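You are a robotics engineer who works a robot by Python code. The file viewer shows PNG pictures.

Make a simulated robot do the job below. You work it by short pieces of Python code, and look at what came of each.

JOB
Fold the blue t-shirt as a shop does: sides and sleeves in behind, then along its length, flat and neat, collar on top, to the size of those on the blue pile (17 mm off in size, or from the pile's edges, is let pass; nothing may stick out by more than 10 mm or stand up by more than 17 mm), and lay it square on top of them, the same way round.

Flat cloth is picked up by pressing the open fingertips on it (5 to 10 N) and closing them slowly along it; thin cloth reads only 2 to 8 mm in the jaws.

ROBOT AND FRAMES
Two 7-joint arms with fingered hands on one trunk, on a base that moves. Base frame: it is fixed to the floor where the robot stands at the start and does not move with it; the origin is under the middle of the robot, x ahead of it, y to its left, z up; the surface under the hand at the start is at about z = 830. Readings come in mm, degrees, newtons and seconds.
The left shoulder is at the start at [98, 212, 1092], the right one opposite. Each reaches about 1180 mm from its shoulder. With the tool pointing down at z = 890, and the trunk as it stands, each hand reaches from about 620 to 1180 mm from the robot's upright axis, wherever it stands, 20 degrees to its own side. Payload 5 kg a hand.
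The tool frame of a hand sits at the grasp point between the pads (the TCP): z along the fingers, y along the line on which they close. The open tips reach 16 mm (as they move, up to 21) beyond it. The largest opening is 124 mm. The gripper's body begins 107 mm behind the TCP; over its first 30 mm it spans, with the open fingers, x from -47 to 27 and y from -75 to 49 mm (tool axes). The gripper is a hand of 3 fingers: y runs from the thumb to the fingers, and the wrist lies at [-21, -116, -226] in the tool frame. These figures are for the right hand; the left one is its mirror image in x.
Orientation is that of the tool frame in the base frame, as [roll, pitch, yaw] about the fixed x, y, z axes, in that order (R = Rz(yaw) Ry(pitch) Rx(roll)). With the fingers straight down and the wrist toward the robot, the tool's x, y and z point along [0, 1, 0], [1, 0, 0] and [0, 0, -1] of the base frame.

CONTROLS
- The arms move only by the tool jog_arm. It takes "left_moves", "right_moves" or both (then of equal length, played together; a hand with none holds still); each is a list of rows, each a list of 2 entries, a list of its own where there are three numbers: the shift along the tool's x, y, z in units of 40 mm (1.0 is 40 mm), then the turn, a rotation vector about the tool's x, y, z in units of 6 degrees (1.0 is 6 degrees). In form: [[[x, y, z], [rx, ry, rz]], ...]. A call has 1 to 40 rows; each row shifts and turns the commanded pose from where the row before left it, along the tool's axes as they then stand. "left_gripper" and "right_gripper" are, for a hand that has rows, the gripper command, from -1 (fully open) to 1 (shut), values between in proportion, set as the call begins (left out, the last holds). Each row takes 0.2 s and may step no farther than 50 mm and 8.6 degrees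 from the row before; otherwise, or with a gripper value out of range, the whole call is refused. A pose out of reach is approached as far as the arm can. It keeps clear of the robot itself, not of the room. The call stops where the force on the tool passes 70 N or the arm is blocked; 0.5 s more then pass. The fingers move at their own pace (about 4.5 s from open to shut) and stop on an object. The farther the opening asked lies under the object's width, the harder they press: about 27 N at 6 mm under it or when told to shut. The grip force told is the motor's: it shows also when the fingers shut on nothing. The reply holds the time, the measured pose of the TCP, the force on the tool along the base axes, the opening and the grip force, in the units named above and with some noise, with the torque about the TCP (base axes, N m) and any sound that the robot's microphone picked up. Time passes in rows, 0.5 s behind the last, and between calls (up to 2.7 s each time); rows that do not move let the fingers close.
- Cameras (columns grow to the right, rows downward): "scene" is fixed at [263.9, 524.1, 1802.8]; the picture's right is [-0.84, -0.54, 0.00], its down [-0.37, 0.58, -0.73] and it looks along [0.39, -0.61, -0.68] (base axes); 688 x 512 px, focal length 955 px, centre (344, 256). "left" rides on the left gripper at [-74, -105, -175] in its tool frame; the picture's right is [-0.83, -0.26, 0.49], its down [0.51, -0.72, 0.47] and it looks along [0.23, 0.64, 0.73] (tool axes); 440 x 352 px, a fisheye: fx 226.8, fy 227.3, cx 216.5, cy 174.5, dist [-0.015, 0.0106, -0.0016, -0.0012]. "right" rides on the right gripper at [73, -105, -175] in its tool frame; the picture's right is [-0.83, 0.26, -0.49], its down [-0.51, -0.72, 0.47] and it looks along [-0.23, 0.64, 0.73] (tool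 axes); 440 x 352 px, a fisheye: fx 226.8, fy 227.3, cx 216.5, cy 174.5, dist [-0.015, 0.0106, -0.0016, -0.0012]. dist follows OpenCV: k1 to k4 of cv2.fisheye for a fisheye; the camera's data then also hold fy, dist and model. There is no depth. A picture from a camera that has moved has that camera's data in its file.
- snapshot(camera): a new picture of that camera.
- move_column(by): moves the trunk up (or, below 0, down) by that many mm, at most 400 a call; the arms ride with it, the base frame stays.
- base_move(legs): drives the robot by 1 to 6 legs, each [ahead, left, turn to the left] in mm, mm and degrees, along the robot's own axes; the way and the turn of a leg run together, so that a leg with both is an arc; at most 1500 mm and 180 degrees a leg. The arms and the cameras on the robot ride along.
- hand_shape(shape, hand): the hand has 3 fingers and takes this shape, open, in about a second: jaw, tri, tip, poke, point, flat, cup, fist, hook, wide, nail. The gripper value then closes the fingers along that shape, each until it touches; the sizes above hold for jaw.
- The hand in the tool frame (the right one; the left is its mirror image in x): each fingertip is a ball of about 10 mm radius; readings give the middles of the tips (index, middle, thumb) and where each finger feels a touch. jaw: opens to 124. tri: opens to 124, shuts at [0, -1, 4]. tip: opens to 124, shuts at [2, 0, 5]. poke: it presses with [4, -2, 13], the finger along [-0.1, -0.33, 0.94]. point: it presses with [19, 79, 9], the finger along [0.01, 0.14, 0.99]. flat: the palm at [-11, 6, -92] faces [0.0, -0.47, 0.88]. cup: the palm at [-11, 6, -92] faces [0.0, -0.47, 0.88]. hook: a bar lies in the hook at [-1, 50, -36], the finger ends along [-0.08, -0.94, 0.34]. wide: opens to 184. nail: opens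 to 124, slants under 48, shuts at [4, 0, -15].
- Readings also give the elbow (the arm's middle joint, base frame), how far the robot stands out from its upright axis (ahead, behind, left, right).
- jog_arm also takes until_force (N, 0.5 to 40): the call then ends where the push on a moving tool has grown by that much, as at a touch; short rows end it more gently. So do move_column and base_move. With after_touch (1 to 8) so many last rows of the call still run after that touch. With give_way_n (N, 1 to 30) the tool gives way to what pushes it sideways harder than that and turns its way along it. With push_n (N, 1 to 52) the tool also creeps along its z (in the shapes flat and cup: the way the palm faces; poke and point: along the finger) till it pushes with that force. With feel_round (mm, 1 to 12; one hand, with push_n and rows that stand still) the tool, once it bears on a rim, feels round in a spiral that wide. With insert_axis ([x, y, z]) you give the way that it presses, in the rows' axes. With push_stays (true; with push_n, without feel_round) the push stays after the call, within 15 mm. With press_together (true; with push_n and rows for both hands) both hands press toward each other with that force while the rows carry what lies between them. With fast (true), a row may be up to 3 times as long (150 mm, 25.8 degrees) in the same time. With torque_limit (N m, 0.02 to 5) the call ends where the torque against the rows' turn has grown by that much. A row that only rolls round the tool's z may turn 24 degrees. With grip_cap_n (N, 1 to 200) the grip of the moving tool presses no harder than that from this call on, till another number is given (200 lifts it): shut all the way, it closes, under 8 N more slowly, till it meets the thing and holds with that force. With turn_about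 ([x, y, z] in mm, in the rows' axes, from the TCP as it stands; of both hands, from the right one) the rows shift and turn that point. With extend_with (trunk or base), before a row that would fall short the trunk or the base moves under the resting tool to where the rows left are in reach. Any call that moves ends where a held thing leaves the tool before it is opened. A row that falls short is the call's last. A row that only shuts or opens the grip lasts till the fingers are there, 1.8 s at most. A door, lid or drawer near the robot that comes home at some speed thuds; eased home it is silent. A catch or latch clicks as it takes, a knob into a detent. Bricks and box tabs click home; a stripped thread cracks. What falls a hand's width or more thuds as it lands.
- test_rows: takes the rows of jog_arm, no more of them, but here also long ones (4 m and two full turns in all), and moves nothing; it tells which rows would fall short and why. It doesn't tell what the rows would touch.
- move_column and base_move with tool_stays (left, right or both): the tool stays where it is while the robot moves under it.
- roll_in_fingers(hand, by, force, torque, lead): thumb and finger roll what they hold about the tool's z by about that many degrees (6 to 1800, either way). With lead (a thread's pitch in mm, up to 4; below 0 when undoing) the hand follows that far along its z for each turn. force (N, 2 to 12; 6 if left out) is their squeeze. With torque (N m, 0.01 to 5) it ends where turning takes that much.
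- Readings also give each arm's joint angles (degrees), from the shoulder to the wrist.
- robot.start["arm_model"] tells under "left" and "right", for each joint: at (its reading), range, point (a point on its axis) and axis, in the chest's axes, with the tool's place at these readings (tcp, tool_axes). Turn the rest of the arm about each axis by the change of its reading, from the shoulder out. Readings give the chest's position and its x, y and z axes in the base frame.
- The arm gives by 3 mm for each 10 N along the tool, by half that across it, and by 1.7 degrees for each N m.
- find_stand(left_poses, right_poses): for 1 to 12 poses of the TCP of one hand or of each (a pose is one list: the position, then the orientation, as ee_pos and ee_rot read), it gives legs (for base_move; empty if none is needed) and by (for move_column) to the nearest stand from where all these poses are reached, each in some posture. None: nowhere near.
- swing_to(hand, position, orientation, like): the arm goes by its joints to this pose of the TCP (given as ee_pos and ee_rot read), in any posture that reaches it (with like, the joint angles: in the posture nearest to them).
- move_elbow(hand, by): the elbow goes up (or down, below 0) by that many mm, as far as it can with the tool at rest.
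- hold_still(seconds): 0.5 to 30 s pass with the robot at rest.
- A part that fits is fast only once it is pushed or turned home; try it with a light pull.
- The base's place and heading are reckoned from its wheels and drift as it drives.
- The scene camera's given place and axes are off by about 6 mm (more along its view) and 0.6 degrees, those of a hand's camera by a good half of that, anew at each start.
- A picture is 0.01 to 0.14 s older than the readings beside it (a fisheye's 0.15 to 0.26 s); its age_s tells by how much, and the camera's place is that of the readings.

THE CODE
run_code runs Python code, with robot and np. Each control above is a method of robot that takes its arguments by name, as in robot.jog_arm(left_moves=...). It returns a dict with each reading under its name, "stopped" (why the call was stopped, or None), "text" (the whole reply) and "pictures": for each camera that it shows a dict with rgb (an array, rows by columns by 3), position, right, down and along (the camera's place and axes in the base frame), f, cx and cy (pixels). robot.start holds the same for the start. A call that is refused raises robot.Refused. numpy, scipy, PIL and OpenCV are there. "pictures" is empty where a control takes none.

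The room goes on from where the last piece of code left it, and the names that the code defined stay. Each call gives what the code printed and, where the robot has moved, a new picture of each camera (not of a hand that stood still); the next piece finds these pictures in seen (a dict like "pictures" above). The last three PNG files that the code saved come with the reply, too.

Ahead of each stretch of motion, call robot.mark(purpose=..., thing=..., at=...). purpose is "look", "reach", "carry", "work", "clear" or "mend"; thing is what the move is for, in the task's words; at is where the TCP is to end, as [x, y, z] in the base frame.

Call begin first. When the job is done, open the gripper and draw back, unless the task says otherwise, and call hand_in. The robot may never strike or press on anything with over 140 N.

Request:
begin()

```text
The code runs in /workdir/runs/start0.
time_s: 0.0
left_ee_pos: [759.7, 151.7, 1123.8]
left_ee_rot: [-179.9, 0.3, 90.2]
left_wrist_force: [0.0, 0.0, 0.0]
left_torque: [0.0, 0.0, 0.0]
left_grip_width: 123.7
left_finger_force: 0.1
left_shape: jaw
left_fingertips: [[-9.8, 71.0, 3.4], [16.2, 71.1, 5.1], [0.1, -71.3, 1.7]]
left_joint angles: [134.3, 44.8, -68.1, 107.1, 71.4, -96.5, 57.7]
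left_elbow: [455.0, 525.1, 1157.9]
right_ee_pos: [684.1, -343.3, 1068.3]
right_ee_rot: [-179.7, 0.5, 90.2]
right_wrist_force: [0.0, 0.0, 0.0]
right_torque: [0.0, 0.0, 0.0]
right_grip_width: 123.7
right_finger_force: 0.0
right_shape: jaw
right_fingertips: [[8.8, 70.8, 3.6], [-16.4, 72.0, 4.9], [-0.3, -71.8, 1.3]]
right_joint angles: [102.3, 61.4, -32.3, 118.2, -111.9, 102.1, -139.6]
right_elbow: [334.9, -622.1, 1022.0]
trunk travel left (down, up): [-281.0, 282.0]
robot x, y, heading: [-1.1, -2.1, -0.1]
stands out: [860.0, 300.0, 620.0, 720.0]
chest position: [81.7, 0.2, 1103.8]
chest axes: [[0.8104, 0.0, -0.5859], [-0.0001, 1.0, 0.0], [0.5859, 0.0, 0.8104]]
at 0 s; pictures: scene, right, left
```

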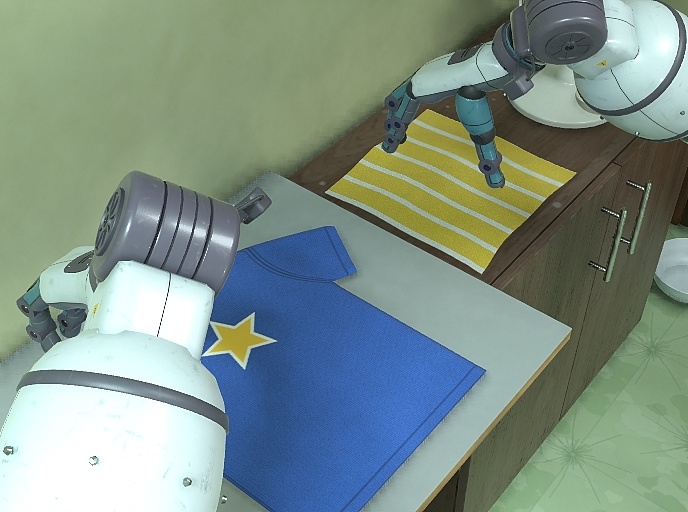

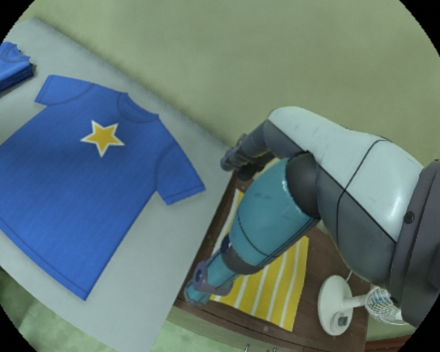

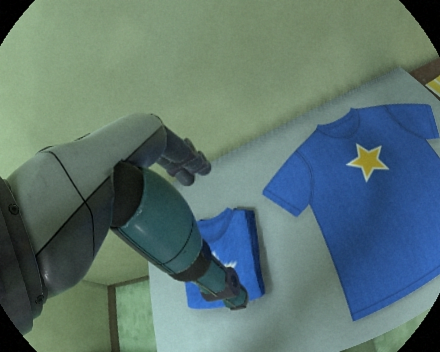

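```python
import numpy as np, cv2, json
from PIL import Image
S=robot.start
print(S.keys())
for k,v in S['pictures'].items():
    print(k,{a:(b if a!='rgb' else b.shape) for a,b in v.items()})
print(S['arm_model'])
for k,v in S['pictures'].items():
    im=Image.fromarray(v['rgb'].astype(np.uint8)); im=im.resize((im.width*3 if k!='scene' else im.width*2,im.height*3 if k!='scene' else im.height*2),Image.LANCZOS); im.save(f'{k}0.png')
```

```text
dict_keys(['stopped', 'text', 'time_s', 'left_ee_pos', 'left_ee_rot', 'left_wrist_force', 'left_torque', 'left_grip_width', 'left_finger_force', 'left_shape', 'left_fingertips', 'left_joint angles', 'left_elbow', 'right_ee_pos', 'right_ee_rot', 'right_wrist_force', 'right_torque', 'right_grip_width', 'right_finger_force', 'right_shape', 'right_fingertips', 'right_joint angles', 'right_elbow', 'trunk travel left (down, up)', 'robot x, y, heading', 'stands out', 'chest position', 'chest axes', 'pictures', 'arm_model'])
scene {'position': array([ 263.9,  524.1, 1802.8]), 'right': array([-0.8411, -0.5408,  0.    ]), 'down': array([-0.3698,  0.5751, -0.7297]), 'along': array([ 0.3947, -0.6138, -0.6837]), 'f': 955.4, 'cx': 344.0, 'cy': 256.0, 'age_s': 0.046, 'rgb': (512, 688, 3)}
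right {'position': array([ 579.4, -268.4, 1242. ]), 'right': array([ 0.2673, -0.8251,  0.4978]), 'down': array([-0.7224, -0.5134, -0.4632]), 'along': array([ 0.6378, -0.2357, -0.7332]), 'f': 226.8, 'cx': 216.5, 'cy': 174.5, 'fy': 227.3, 'dist': array([-0.015 ,  0.0106, -0.0016, -0.0012]), 'model': 'fisheye', 'age_s': 0.237, 'rgb': (352, 440, 3)}
left {'position': array([ 656.1,   78.1, 1299. ]), 'right': array([-0.2596, -0.8339, -0.487 ]), 'down': array([-0.7256,  0.5013, -0.4715]), 'along': array([ 0.6373,  0.231 , -0.7352]), 'f': 226.8, 'cx': 216.5, 'cy': 174.5, 'fy': 227.3, 'dist': array([-0.015 ,  0.0106, -0.0016, -0.0012]), 'model': 'fisheye', 'age_s': 0.188, 'rgb': (352, 440, 3)}
{'left': {'at': [134.26, 44.84, -68.09, 107.07, 71.36, -96.52, 57.66], 'range': [[-66.0, 170.0], [-23.0, 147.0], [-147.0, 147.0], [2.0, 144.0], [-164.0, 164.0], [-115.0, 115.0], [-172.0, 172.0]], 'point': [[20.0, 127.9, 0.0], [20.0, 211.7, 0.0], [92.9, 312.9, 71.0], [270.4, 525.4, 262.7], [297.1, 424.6, 364.6], [312.0, 173.6, 528.8], [364.6, 173.5, 512.4]], 'axis': [[0.0, -1.0, 0.0], [-0.6979, 0.0, 0.7162], [-0.5079, -0.7051, -0.4949], [0.8359, -0.2647, -0.4808], [-0.0498, 0.8359, -0.5467], [-0.2507, -0.5403, -0.8033], [-0.9549, 0.0016, 0.297]], 'slides': [False, False, False, False, False, False, False], 'tcp': [537.7, 151.5, 413.4], 'tool_axes': [[-0.0004, 1.0, -0.0065], [0.8119, 0.0041, 0.5838], [0.5839, -0.0051, -0.8118]]}, 'right': {'at': [102.33, 61.39, -32.3, 118.2, -111.86, 102.11, -139.57], 'range': [[-66.0, 170.0], [-23.0, 147.0], [-147.0, 147.0], [2.0, 144.0], [-164.0, 164.0], [-115.0, 115.0], [-172.0, 172.0]], 'point': [[20.0, -128.0, 0.0], [20.0, -211.7, 0.0], [87.1, -337.7, 14.7], [253.8, -622.5, 82.2], [276.7, -555.5, 209.6], [283.8, -363.2, 440.1], [336.3, -363.4, 423.7]],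 'axis': [[0.0, -1.0, 0.0], [0.2135, 0.0, -0.9769], [0.4679, -0.8779, 0.1022], [-0.839, -0.4048, 0.3636], [0.0237, 0.6404, 0.7677], [-0.1922, 0.7565, -0.6251], [0.9543, -0.0046, -0.2989]], 'slides': [False, False, False, False, False, False, False], 'tcp': [509.3, -343.3, 324.0], 'tool_axes': [[0.0022, 1.0, -0.0083], [0.813, 0.003, 0.5822], [0.5822, -0.008, -0.813]]}}
at 0 s; pictures: scene0.png, right0.png, left0.png
```

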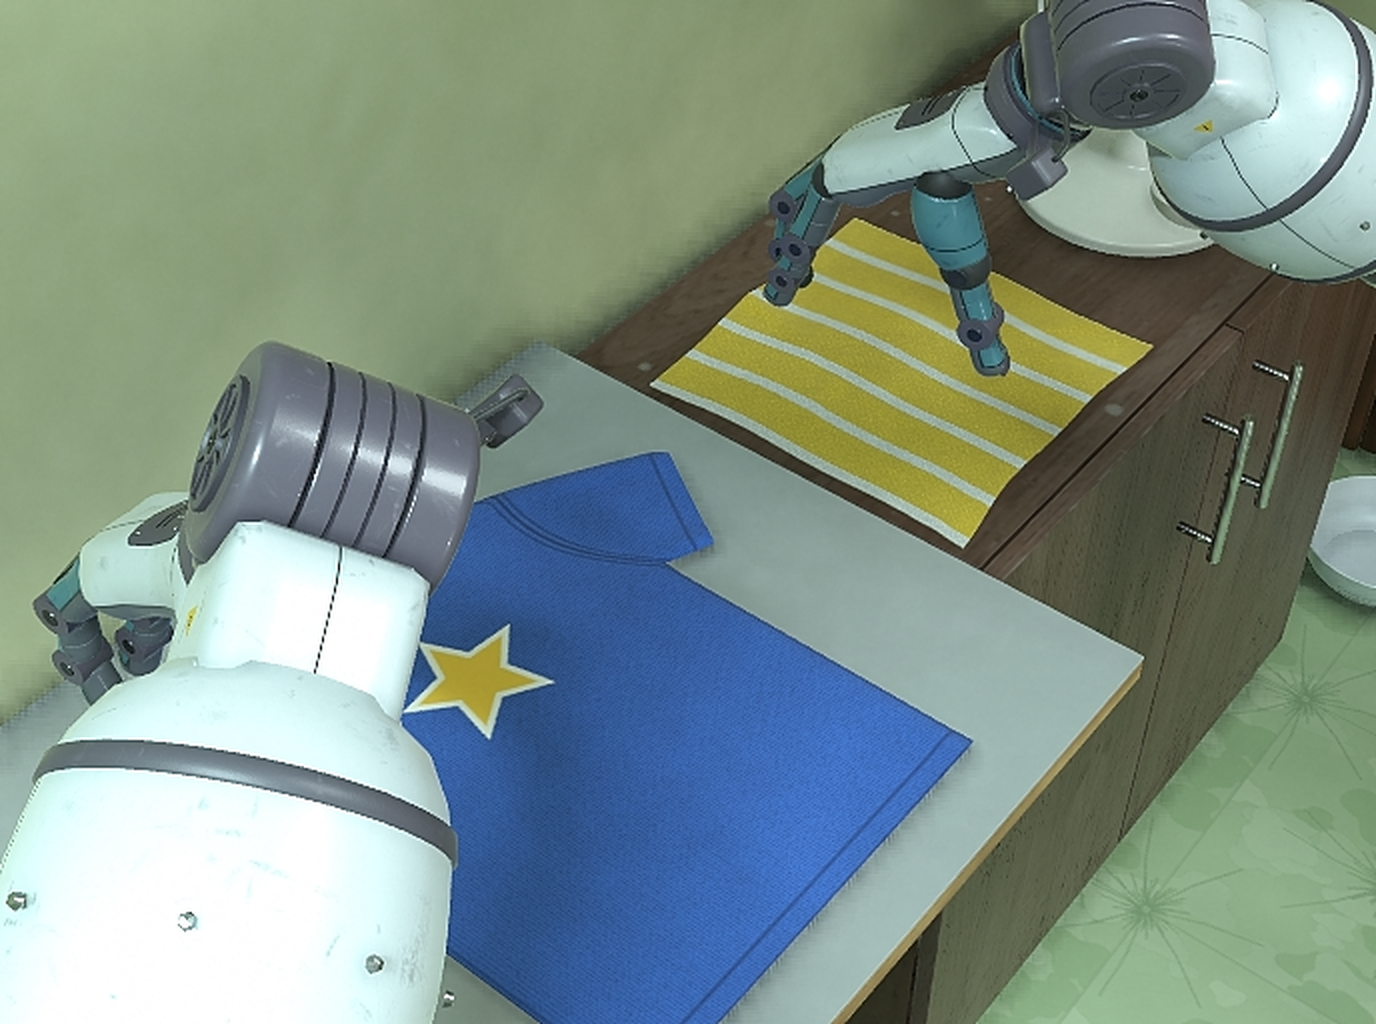

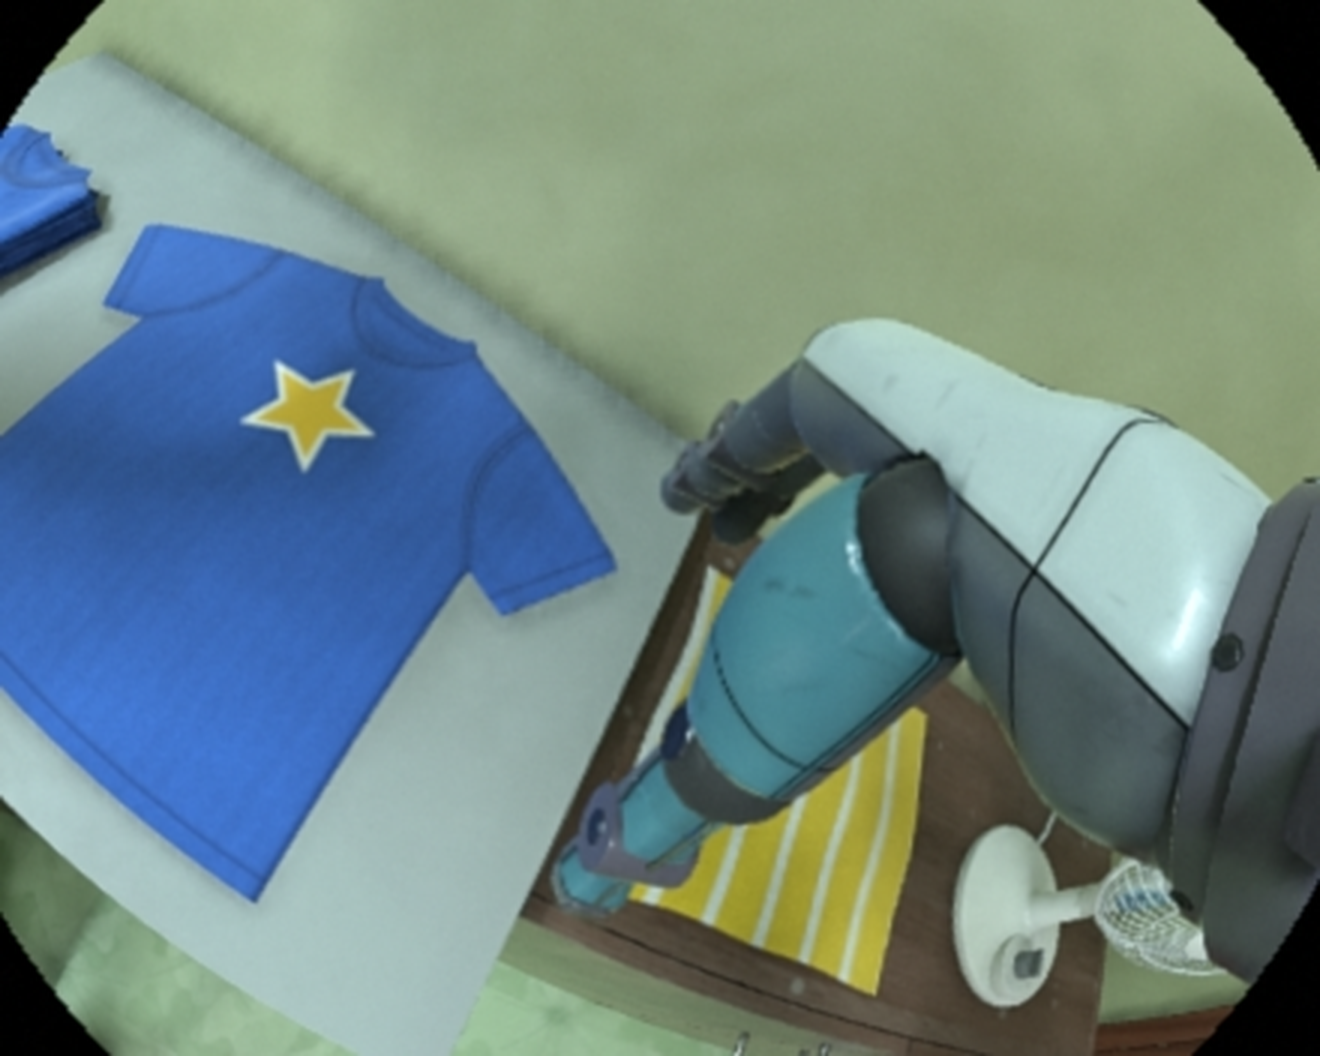

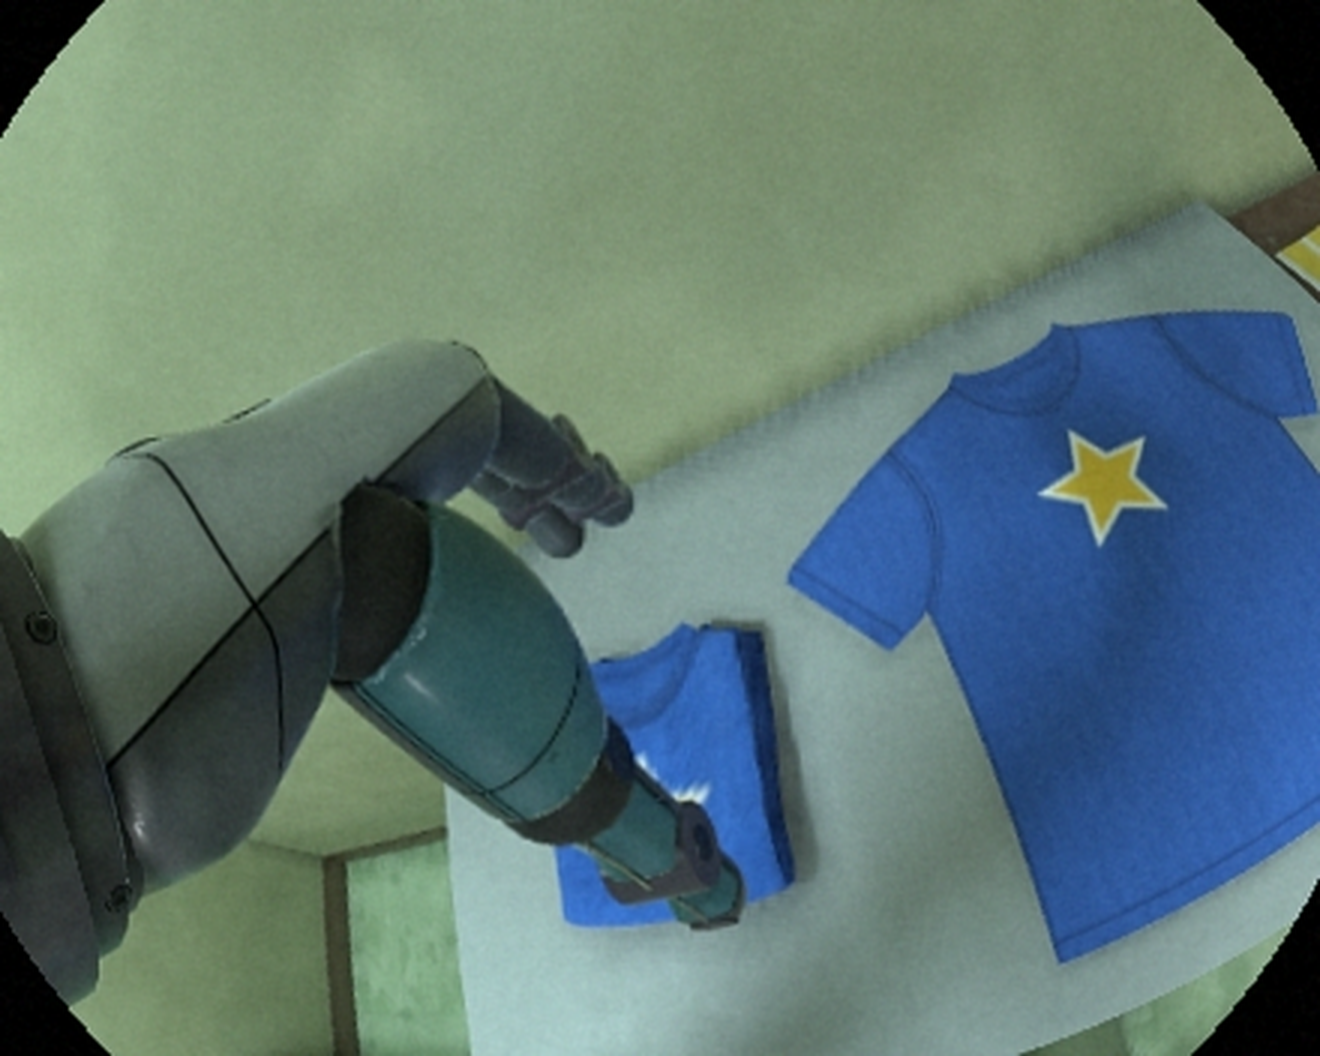

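```python
def proj(c,P):
    P=np.asarray(P,float); d=P-c['position']
    x=d@c['right']; y=d@c['down']; z=d@c['along']
    if c.get('model')=='fisheye':
        r=np.hypot(x,y); th=np.arctan2(r,z); k=c['dist']
        td=th*(1+k[0]*th**2+k[1]*th**4+k[2]*th**6+k[3]*th**8)
        s=td/np.maximum(r,1e-9)
        u=c['cx']+c['f']*x*s; v=c['cy']+c['fy']*y*s
        u=np.where(th>1.4,-1e4,u)
        return np.stack([u,v],-1)
    zz=np.where(z>1,z,1e-6)
    return np.stack([c['cx']+c['f']*x/zz,c['cy']+c['f']*y/zz],-1)
def ray(c,u,v):
    if c.get('model')=='fisheye':
        a=(u-c['cx'])/c['f']; b=(v-c['cy'])/c['fy']; td=np.hypot(a,b); k=c['dist']; th=td
        for _ in range(30): th=td/(1+k[0]*th**2+k[1]*th**4+k[2]*th**6+k[3]*th**8)
        s=np.sin(th)/max(td,1e-9); d=np.array([a*s,b*s,np.cos(th)])
    else:
        d=np.array([(u-c['cx'])/c['f'],(v-c['cy'])/c['f'],1])
    D=d[0]*c['right']+d[1]*c['down']+d[2]*c['along']
    return D/np.linalg.norm(D)
def onz(c,u,v,z):
    D=ray(c,u,v); return c['position']+D*(z-c['position'][2])/D[2]
def tri(obs):
    A=np.zeros((3,3));b=np.zeros(3)
    for c,u,v in obs:
        D=ray(c,u,v); M=np.eye(3)-np.outer(D,D); A+=M; b+=M@c['position']
    P=np.linalg.solve(A,b)
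    return P,[round(float(np.linalg.norm(np.cross(P-c['position'],ray(c,u,v)))),1) for c,u,v in obs]
def ortho(c,z=830,xr=(400,1150),yr=(-350,750),s=1.2,grid=50,name=None):
    # up = +x, left = +y
    H=int((xr[1]-xr[0])*s);W=int((yr[1]-yr[0])*s)
    X=xr[1]-(np.arange(H)+.5)/s; Y=yr[1]-(np.arange(W)+.5)/s
    P=np.stack(np.broadcast_arrays(X[:,None],Y[None,:],np.full((1,1),float(z))),-1)
    uv=proj(c,P).astype(np.float32)
    im=cv2.remap(np.ascontiguousarray(c['rgb'].astype(np.uint8)),uv[...,0],uv[...,1],cv2.INTER_CUBIC)
    if grid:
        ov=im.copy()
        for x in np.arange(np.ceil(xr[0]/grid)*grid,xr[1],grid):
            r=int((xr[1]-x)*s); cv2.line(ov,(0,r),(W,r),(255,255,255),1)
        for y in np.arange(np.ceil(yr[0]/grid)*grid,yr[1],grid):
            r=int((yr[1]-y)*s); cv2.line(ov,(r,0),(r,H),(255,255,255),1)
        im=cv2.addWeighted(ov,.25,im,.75,0)
        for x in np.arange(np.ceil(xr[0]/grid)*grid,xr[1],grid):
            r=int((xr[1]-x)*s); cv2.putText(im,str(int(x)),(2,r-2),0,.42,(255,40,40),1,cv2.LINE_AA)
        for y in np.arange(np.ceil(yr[0]/grid)*grid,yr[1],grid):
            r=int((yr[1]-y)*s); cv2.putText(im,str(int(y)),(r+2,12),0,.42,(255,40,40),1,cv2.LINE_AA)
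    if name: Image.fromarray(im).save(name)
    return im
P0=S['pictures']
for k in P0: ortho(P0[k],name=f'o_{k}.png')
# star tips and corners
L,R,C=P0['left'],P0['right'],P0['scene']
def l3(u,v): return (L,(u+.5)/3-.5,(v+.5)/3-.5)
def r3(u,v): return (R,(u+.5)/3-.5,(v+.5)/3-.5)
def c2(u,v): return (C,(u+.5)/2-.5,(v+.5)/2-.5)
print(tri([l3(1100,547),r3(305,472),c2(489,739)]))
print(tri([l3(1100,547),r3(305,472)]))
print(tri([l3(1100,547),r3(305,472),c2(554,682)]))
print(tri([l3(1168,508),r3(375,436),c2(510,624)]))
print(tri([r3(257,901),c2(972,741)]))
print(tri([r3(617,568),c2(667,452),l3(1290,315)]))
print(tri([r3(503,614),c2(713,544),l3(1317,412)]))
print(tri([r3(103,303),l3(892,651)]))
print(tri([r3(150,225),l3(788,581)]))
```

```text
(array([ 854.5777192 , -128.76367517,  755.67617516]), [13.8, 4.5, 10.5])
(array([ 864.12408957, -125.48016863,  729.57959947]), [4.3, 4.3])
(array([ 824.89088812, -136.35523244,  810.14520052]), [40.2, 11.8, 31.0])
(array([ 845.51433905, -170.17623608,  838.90734403]), [32.8, 18.9, 15.4])
(array([ 552.68214952, -265.23807384,  827.60270646]), [3.7, 3.7])
(array([ 877.07488567, -386.95585585,  838.15471476]), [1.7, 6.6, 6.5])
(array([ 795.76194929, -324.7728815 ,  834.56708156]), [1.7, 6.2, 5.5])
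(array([841.60155013,  86.12813982, 820.96095977]), [2.1, 2.1])
(array([942.97950621, 135.179067  , 813.448744  ]), [2.9, 2.9])
at 0 s; pictures: o_scene.png, o_right.png, o_left.png
```

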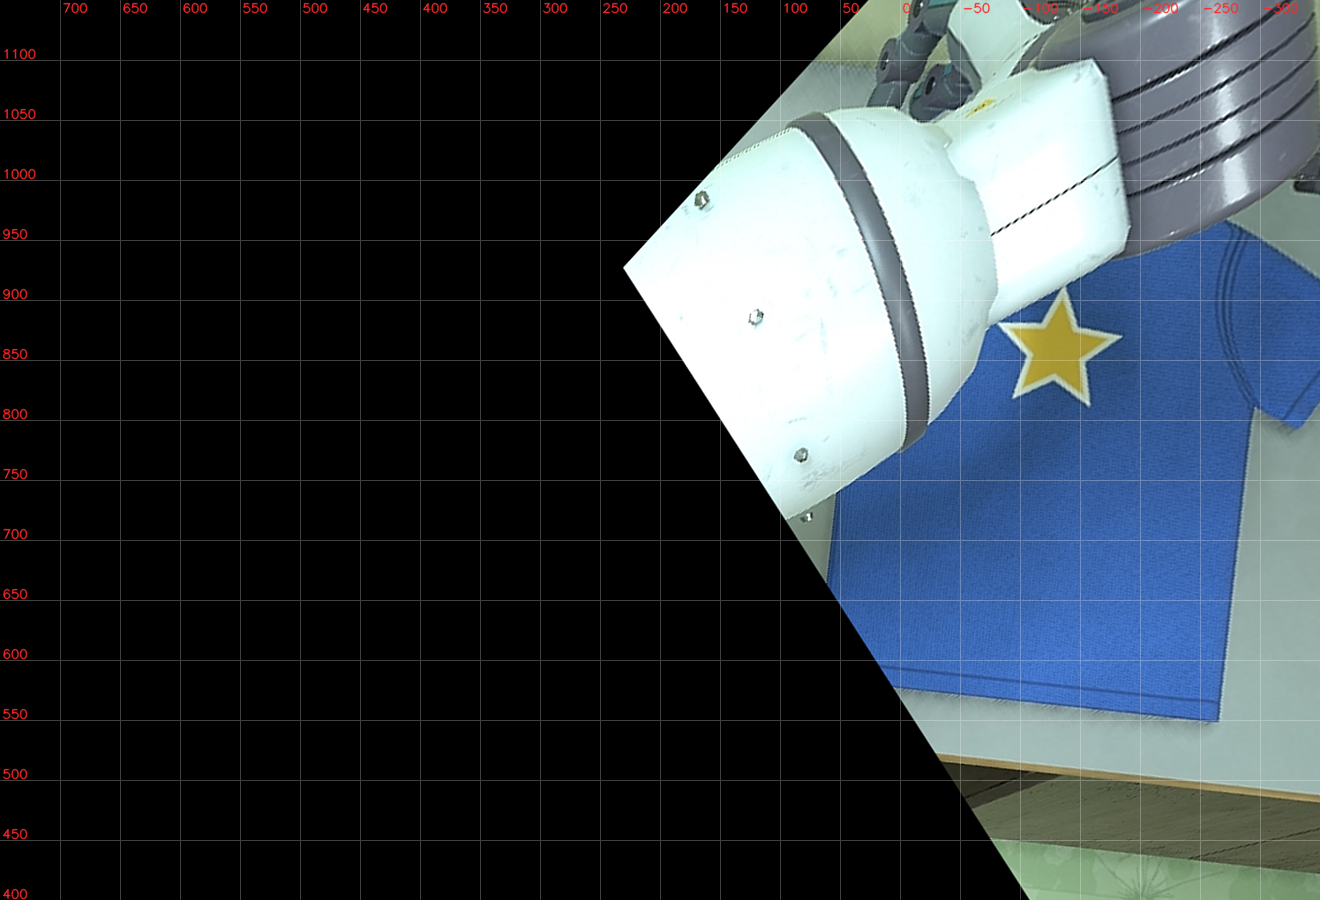

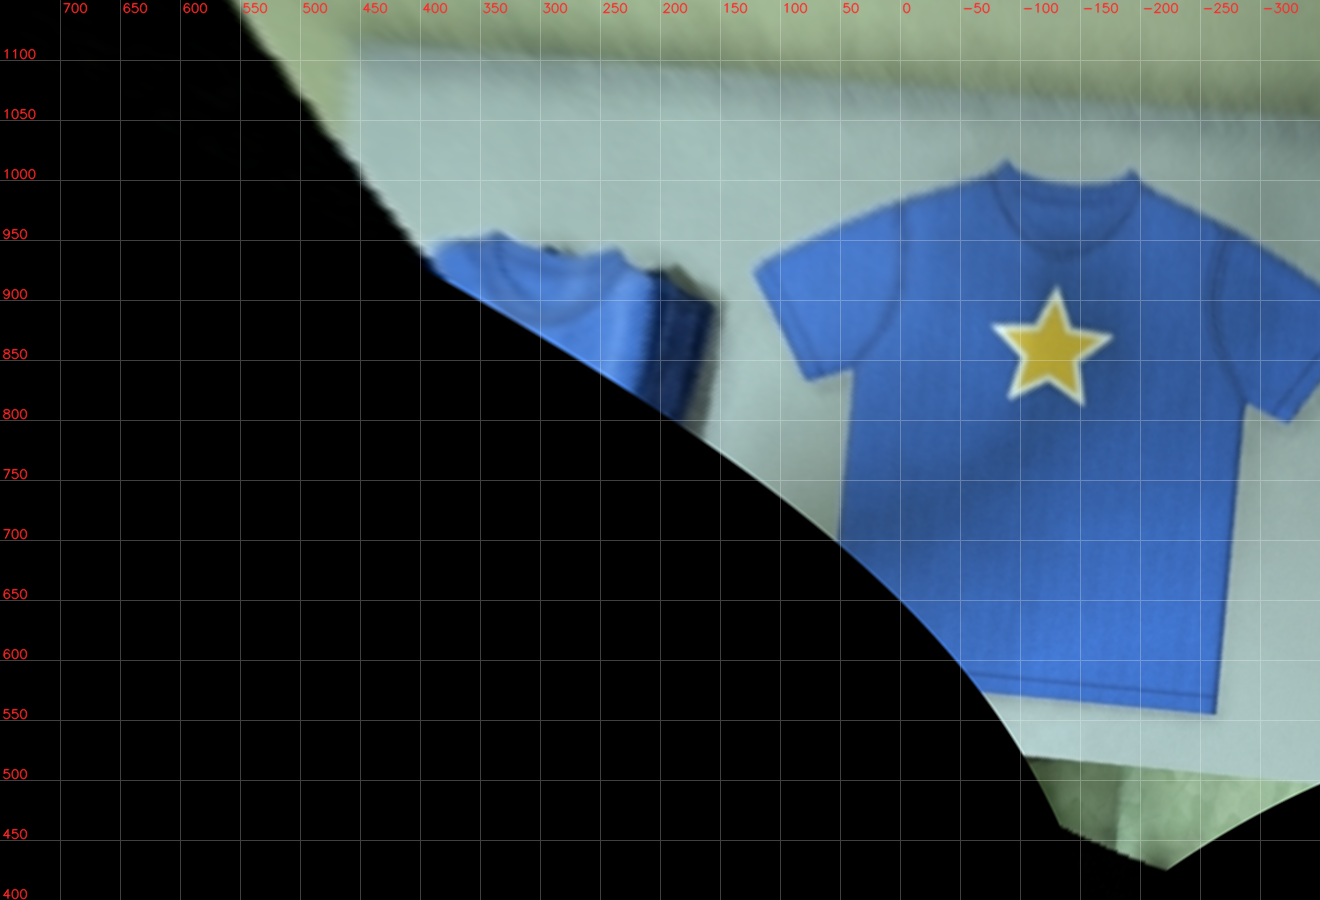

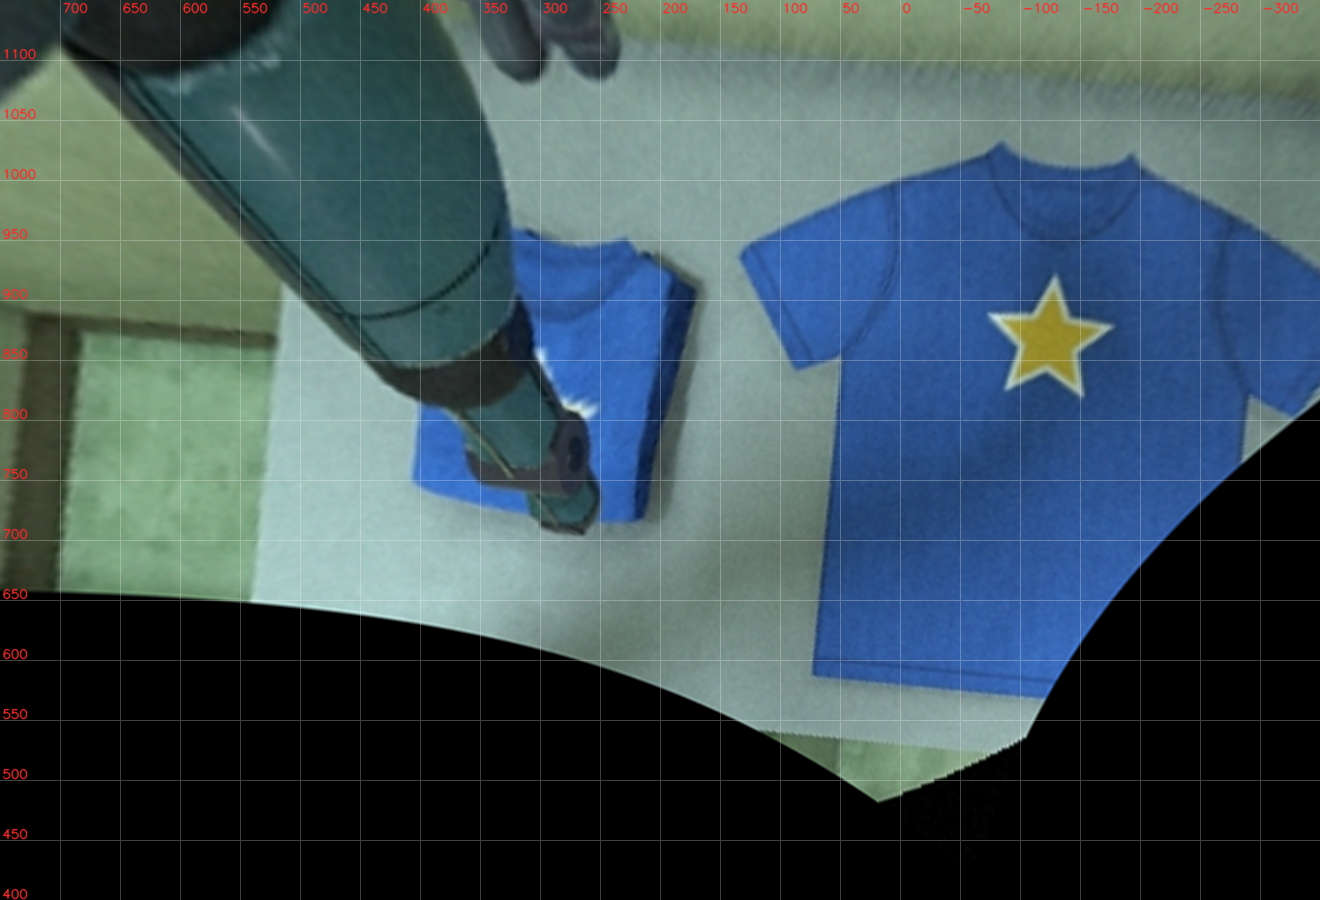

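```python
def snap(cam,n=6):
    acc=[];
    for i in range(n):
        r=robot.snapshot(camera=cam); c=r['pictures'][cam]; acc.append(c['rgb'].astype(float))
    c=dict(c); c['rgb']=np.clip(np.mean(acc,0),0,255).astype(np.uint8); return c
A0={k:snap(k) for k in ['scene','left','right']}
def crop(c,box,s,name=None,gam=1.0):
    a=c['rgb'][box[1]:box[3],box[0]:box[2]]
    a=(255*(a/255.)**gam).astype(np.uint8)
    im=cv2.resize(a,None,fx=s,fy=s,interpolation=cv2.INTER_CUBIC)
    if name: Image.fromarray(im).save(name)
    return im
crop(A0['left'],(170,190,290,325),8,'a.png',.7)
crop(A0['right'],(0,25,70,110),12,'b.png',.6)
for k in A0: print(k,A0[k]['position'],A0[k]['along'])
```

```text
scene [ 263.9  524.1 1802.8] [ 0.3947 -0.6138 -0.6837]
left [ 656.1   78.1 1299. ] [ 0.6373  0.231  -0.7352]
right [ 579.4 -268.4 1242. ] [ 0.6378 -0.2357 -0.7332]
at 0 s; pictures: a.png, b.png
```

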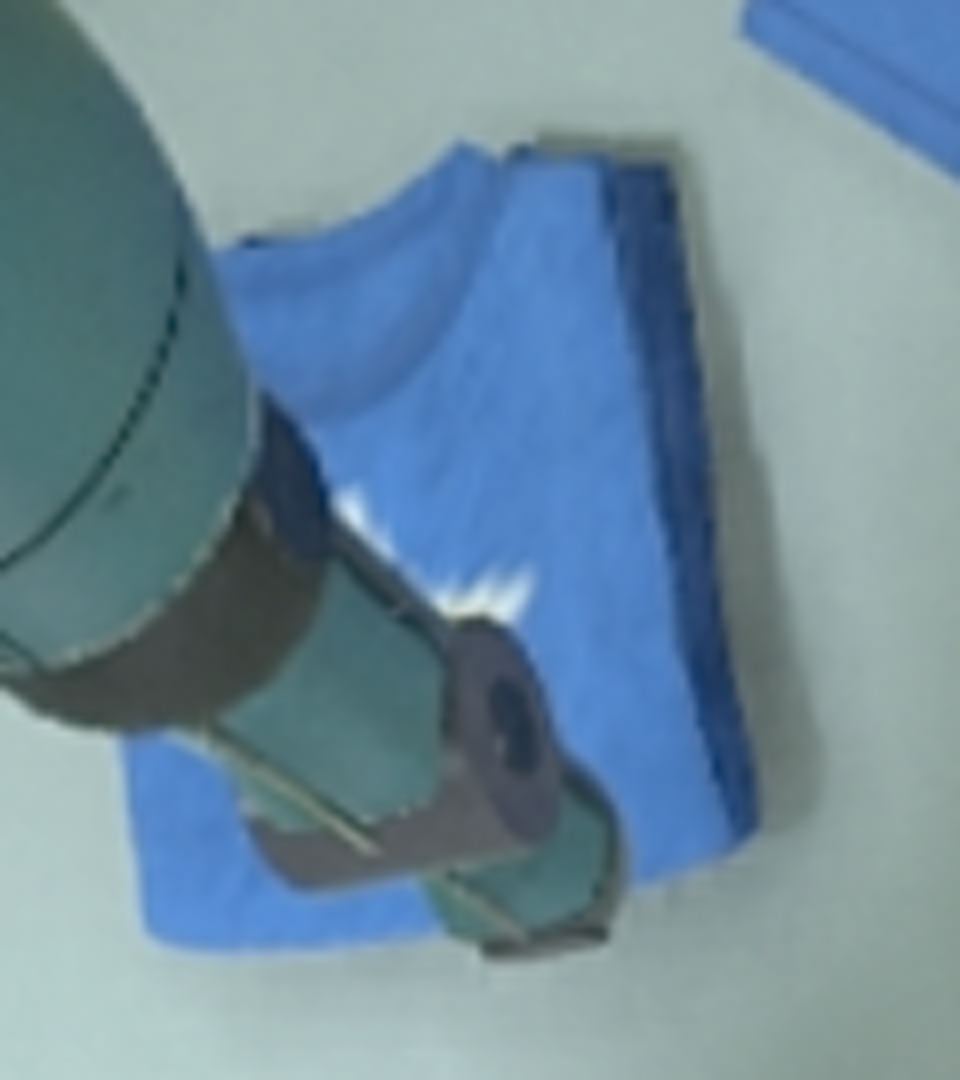

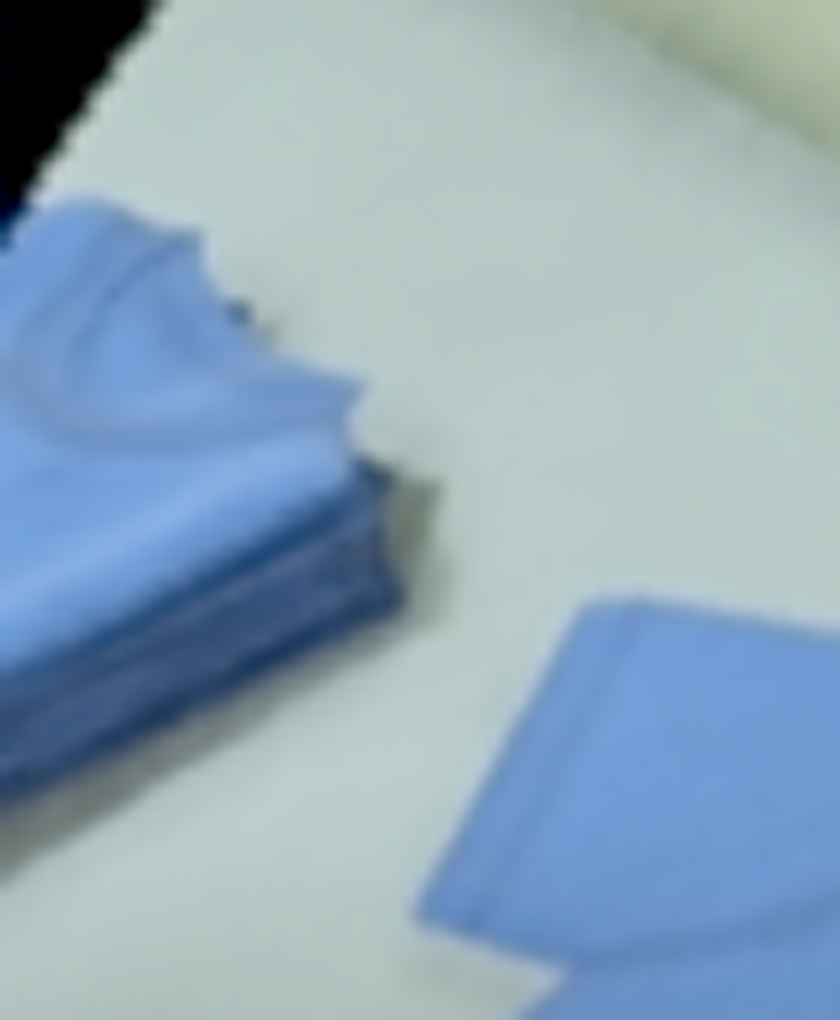

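```python
def blueness(im):
    a=im.astype(float)+1; return (a[...,2]-a[...,0])/(a[...,2]+a[...,0])
for k in A0:
    im=ortho(A0[k],xr=(480,1120),yr=(-480,200),s=1.8,name=f'o_{k}.png')
import shutil; print(shutil.which('gcc'),shutil.which('cc'))
import os; print(os.cpu_count())
```

```text
None None
2
at 0 s; pictures: o_scene.png, o_left.png, o_right.png
```

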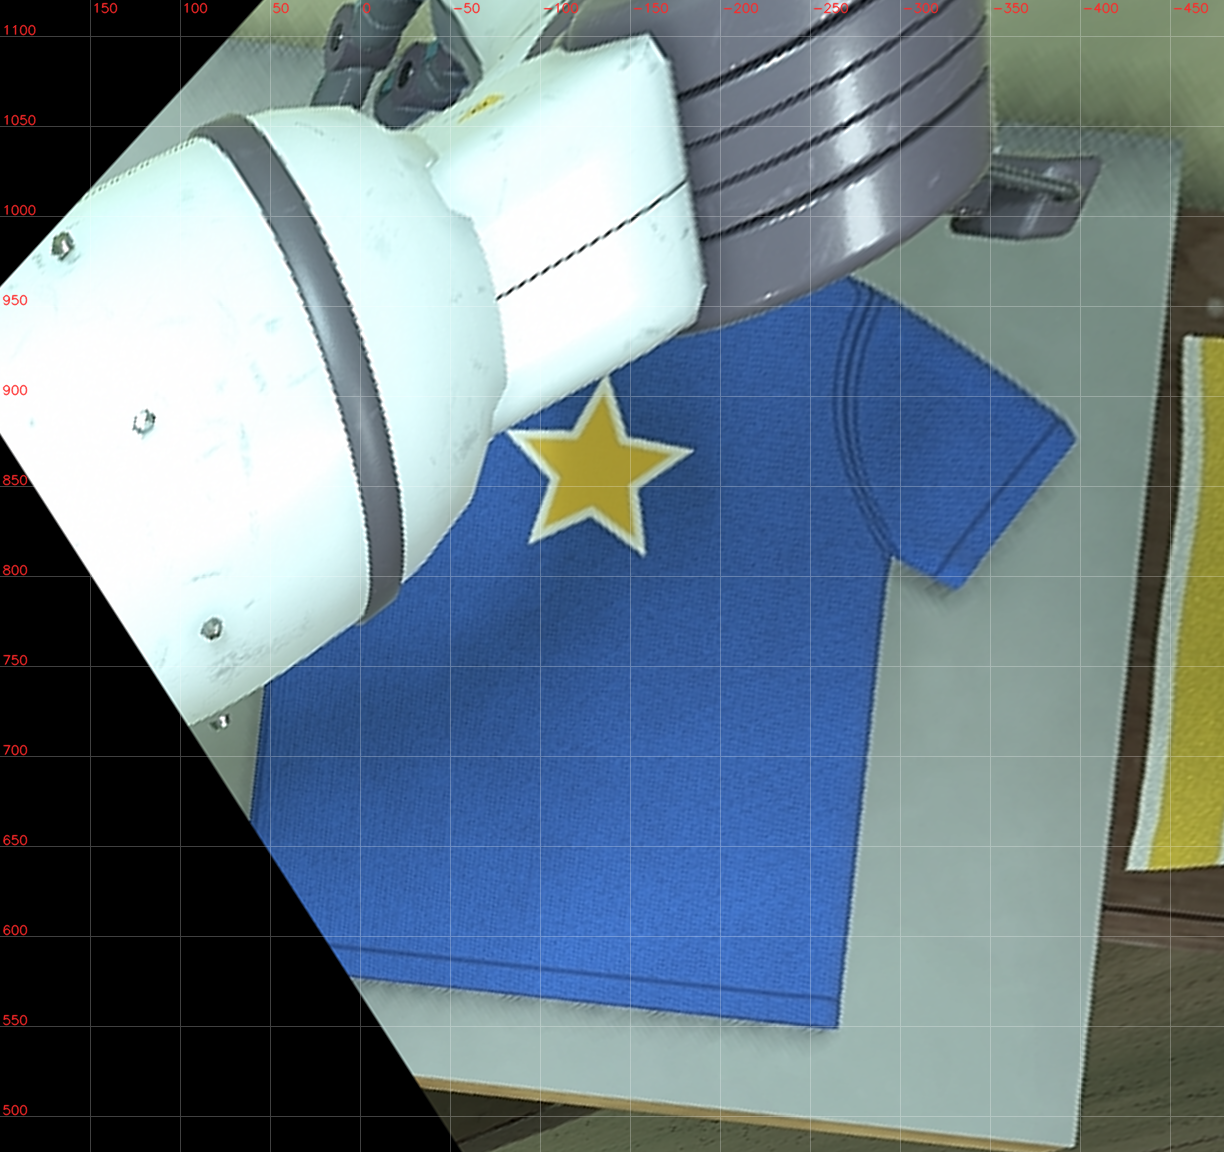

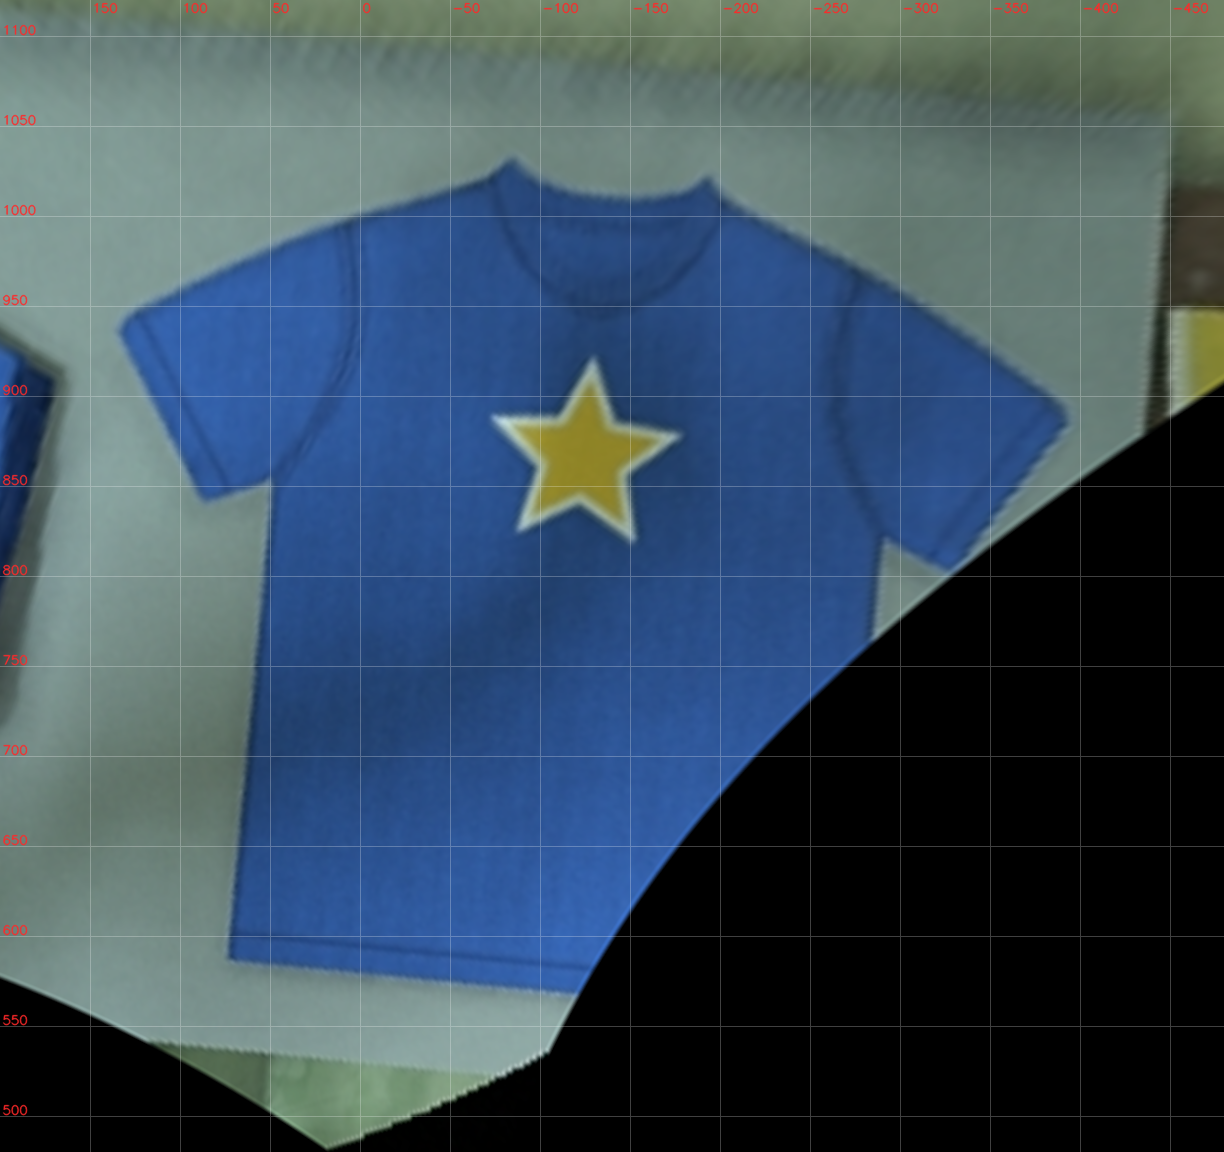

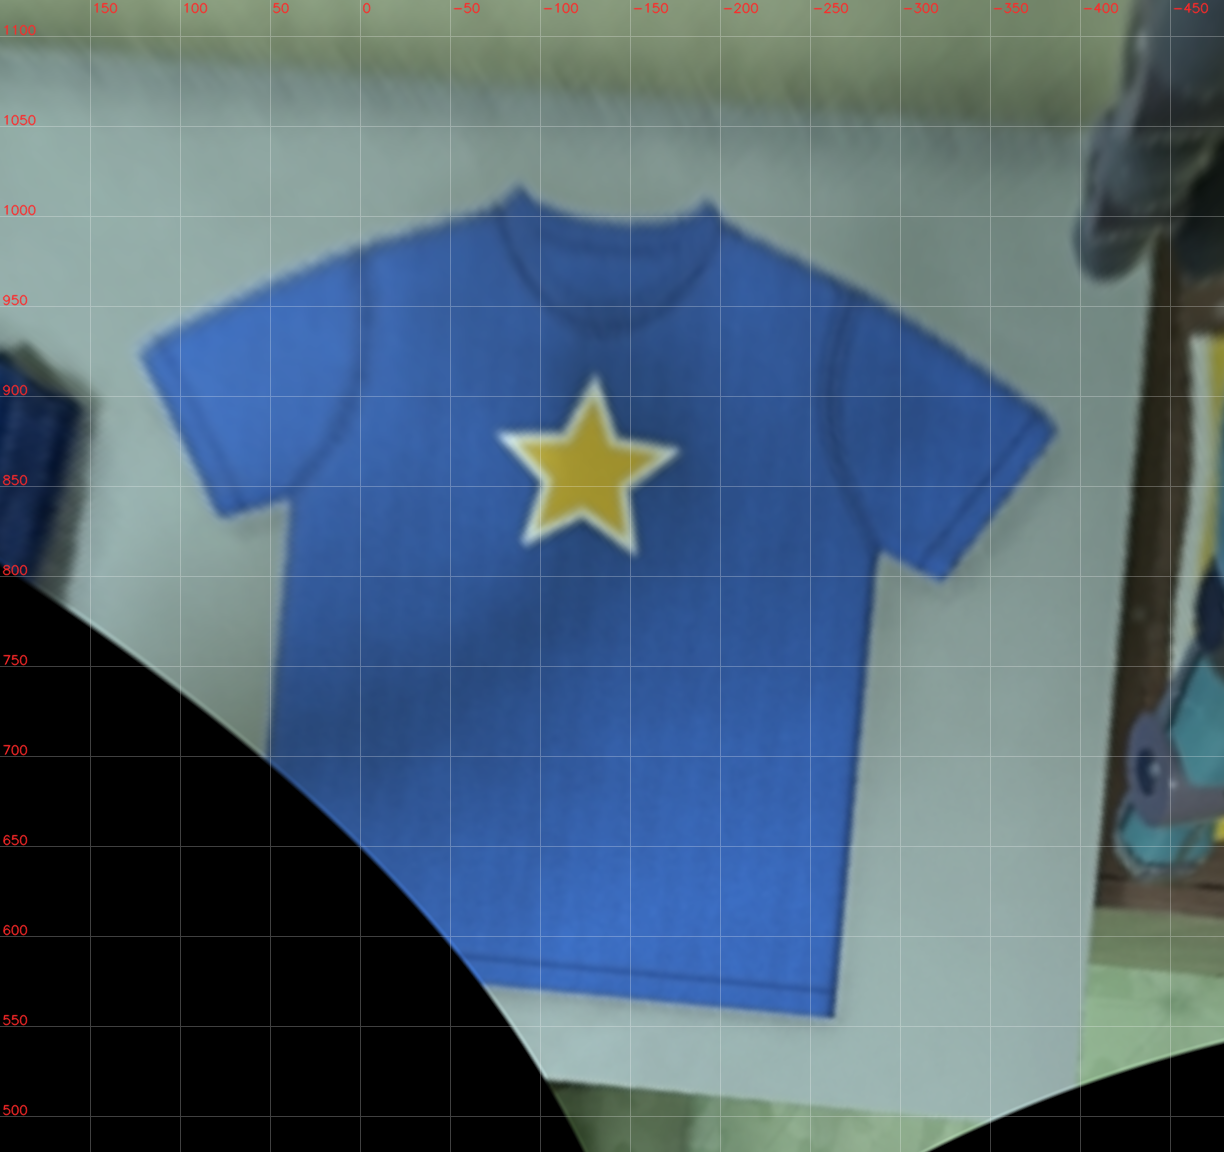

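```python
from scipy.spatial.transform import Rotation as Rot
from scipy.optimize import least_squares
pts={'scene':dict(hemR=(838,1028),pitR=(893,556),lowR=(957,590),topR=(1077,437),st0=(606,374),s1R=(695,451),s1L=(505,431),s2L=(529,545),s2R=(646,556)),
'left':dict(hemL=(228,959),pitL=(272,479),lowL=(204,502),topL=(118,328),pekL=(513,156),pekR=(709,175),topR=(1070,417),lowR=(951,573),pitR=(884,537),st0=(594,355),s1R=(685,435),s1L=(490,416),s2L=(516,533),s2R=(636,545)),
'right':dict(hemR=(834,1018),pitR=(880,550),lowR=(943,582),topR=(1059,429),pekR=(708,198),pekL=(519,183),topL=(138,352),lowL=(222,519),pitL=(290,498),st0=(596,373),s1R=(681,451),s1L=(496,431),s2L=(522,547),s2R=(637,557))}
obs0={k:{n:proj(A0[k],[1120-p[1]/1.8,200-p[0]/1.8,830]) for n,p in d.items()} for k,d in pts.items()}
def corr(c,q):
    # q: shift and turn(deg) in camera axes
    M=np.stack([c['right'],c['down'],c['along']],1); M=Rot.from_matrix(M).as_matrix()
    M2=M@Rot.from_rotvec(np.radians(q[3:6])).as_matrix()
    d=dict(c); d['position']=c['position']+M@q[:3]; d['right'],d['down'],d['along']=M2.T; return d
names=['hem','pit','low','top','pek','st','s1','s2']
init=np.array([[0,167],[265,167],[250,205],[335,260],[445,53],[345,0],[305,52],[250,32]],float)
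def model(x):
    ox,oy,th,z=x[:4]; m=x[4:20].reshape(8,2); U=np.array([np.cos(th),np.sin(th),0]);V=np.array([-np.sin(th),np.cos(th),0])
    out={}
    for n,(u,v) in zip(names,m):
        for sfx,sg in (('L',1),('R',-1),('0',0)): out[n+sfx]=np.array([ox,oy,z])+U*u+V*v*sg
    return out
def res(x):
    M=model(x); r=[]
    for i,k in enumerate(['scene','left','right']):
        q=x[20+6*i:26+6*i]; c=corr(A0[k],q)
        for n,uv in obs0[k].items(): r+=list((proj(c,M[n])-uv)/0.5)
        sg=np.array([4,4,8,.4,.4,.4]) if k=='scene' else np.array([3.5,3.5,4.5,.3,.3,.3])
        r+=list(q/sg)
    r+=[x[4]*10,x[15]*10,(x[3]-833)/4]
    return np.array(r)
x0=np.r_[570,-97,-.1,832,init.ravel(),np.zeros(18)]
sol=least_squares(res,x0); x=sol.x
np.set_printoptions(precision=1,suppress=True,linewidth=150)
print(x[:2],np.degrees(x[2]),x[3]); print(dict(zip(names,x[4:20].reshape(8,2).round(1).tolist())))
print(np.round(x[20:].reshape(3,6),2).tolist()); print(np.sqrt(np.mean(sol.fun**2)))
Q={k:x[20+6*i:26+6*i] for i,k in enumerate(['scene','left','right'])}
B0={k:corr(A0[k],Q[k]) for k in A0}
def lc(u,v): return (B0['left'],170+(u+.5)/8-.5,190+(v+.5)/8-.5)
def rc(u,v): return (B0['right'],(u+.5)/12-.5,25+(v+.5)/12-.5)
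print('peakR',tri([lc(465,140),rc(366,380)]))
print('base corner',tri([lc(675,165),rc(405,605)]))
print('top corner',tri([lc(603,160),rc(355,480)]))
for z in (860,870):
    print(z,[onz(*o,z) for o in (lc(465,140),lc(603,160),lc(733,850),lc(150,950),lc(118,745),rc(200,232),rc(75,200),rc(0,245))])
print([onz(*o,830) for o in (lc(675,165),lc(762,830),lc(712,500))])
```

```text
[571.1 -91.5] -5.616375824692145 831.7762022675377
{'hem': [0.0, 166.7], 'pit': [263.5, 167.9], 'low': [248.1, 204.8], 'top': [338.9, 261.3], 'pek': [451.9, 53.7], 'st': [347.3, 0.0], 's1': [309.3, 52.8], 's2': [247.8, 32.5]}
[[0.15, -1.22, -1.44, -0.19, -0.46, -0.34], [2.52, 1.72, 3.22, -0.11, -0.07, 0.23], [0.9, -2.65, -4.21, 0.11, -0.22, 0.57]]
0.5138424364192926
peakR (array([929.7, 216.8, 858.7]), [0.3, 0.3])
base corner (array([903. , 167.5, 832.4]), [0.2, 0.2])
top corner (array([898.3, 179.2, 864.7]), [0.4, 0.4])
860 [array([928.5, 216.5, 860. ]), array([900.5, 180.4, 860. ]), array([710.5, 213.3, 860. ]), array([737.4, 383.9, 860. ]), array([799.9, 378.3, 860. ]), array([942.6, 310.8, 860. ]), array([931. , 357.9, 860. ]), array([906.2, 357.5, 860. ])]
870 [array([922.3, 213.3, 870. ]), array([894.8, 178.1, 870. ]), array([709.2, 210.2, 870. ]), array([735.5, 376.9, 870. ]), array([796.6, 371.4, 870. ]), array([933.2, 295.9, 870. ]), array([921.9, 341.7, 870. ]), array([897.7, 341.4, 870. ])]
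[array([904.1, 168. , 830. ]), array([716.3, 213.5, 830. ]), array([806.5, 194.5, 830. ])]
at 0 s; pictures: none, as the robot has not moved
```

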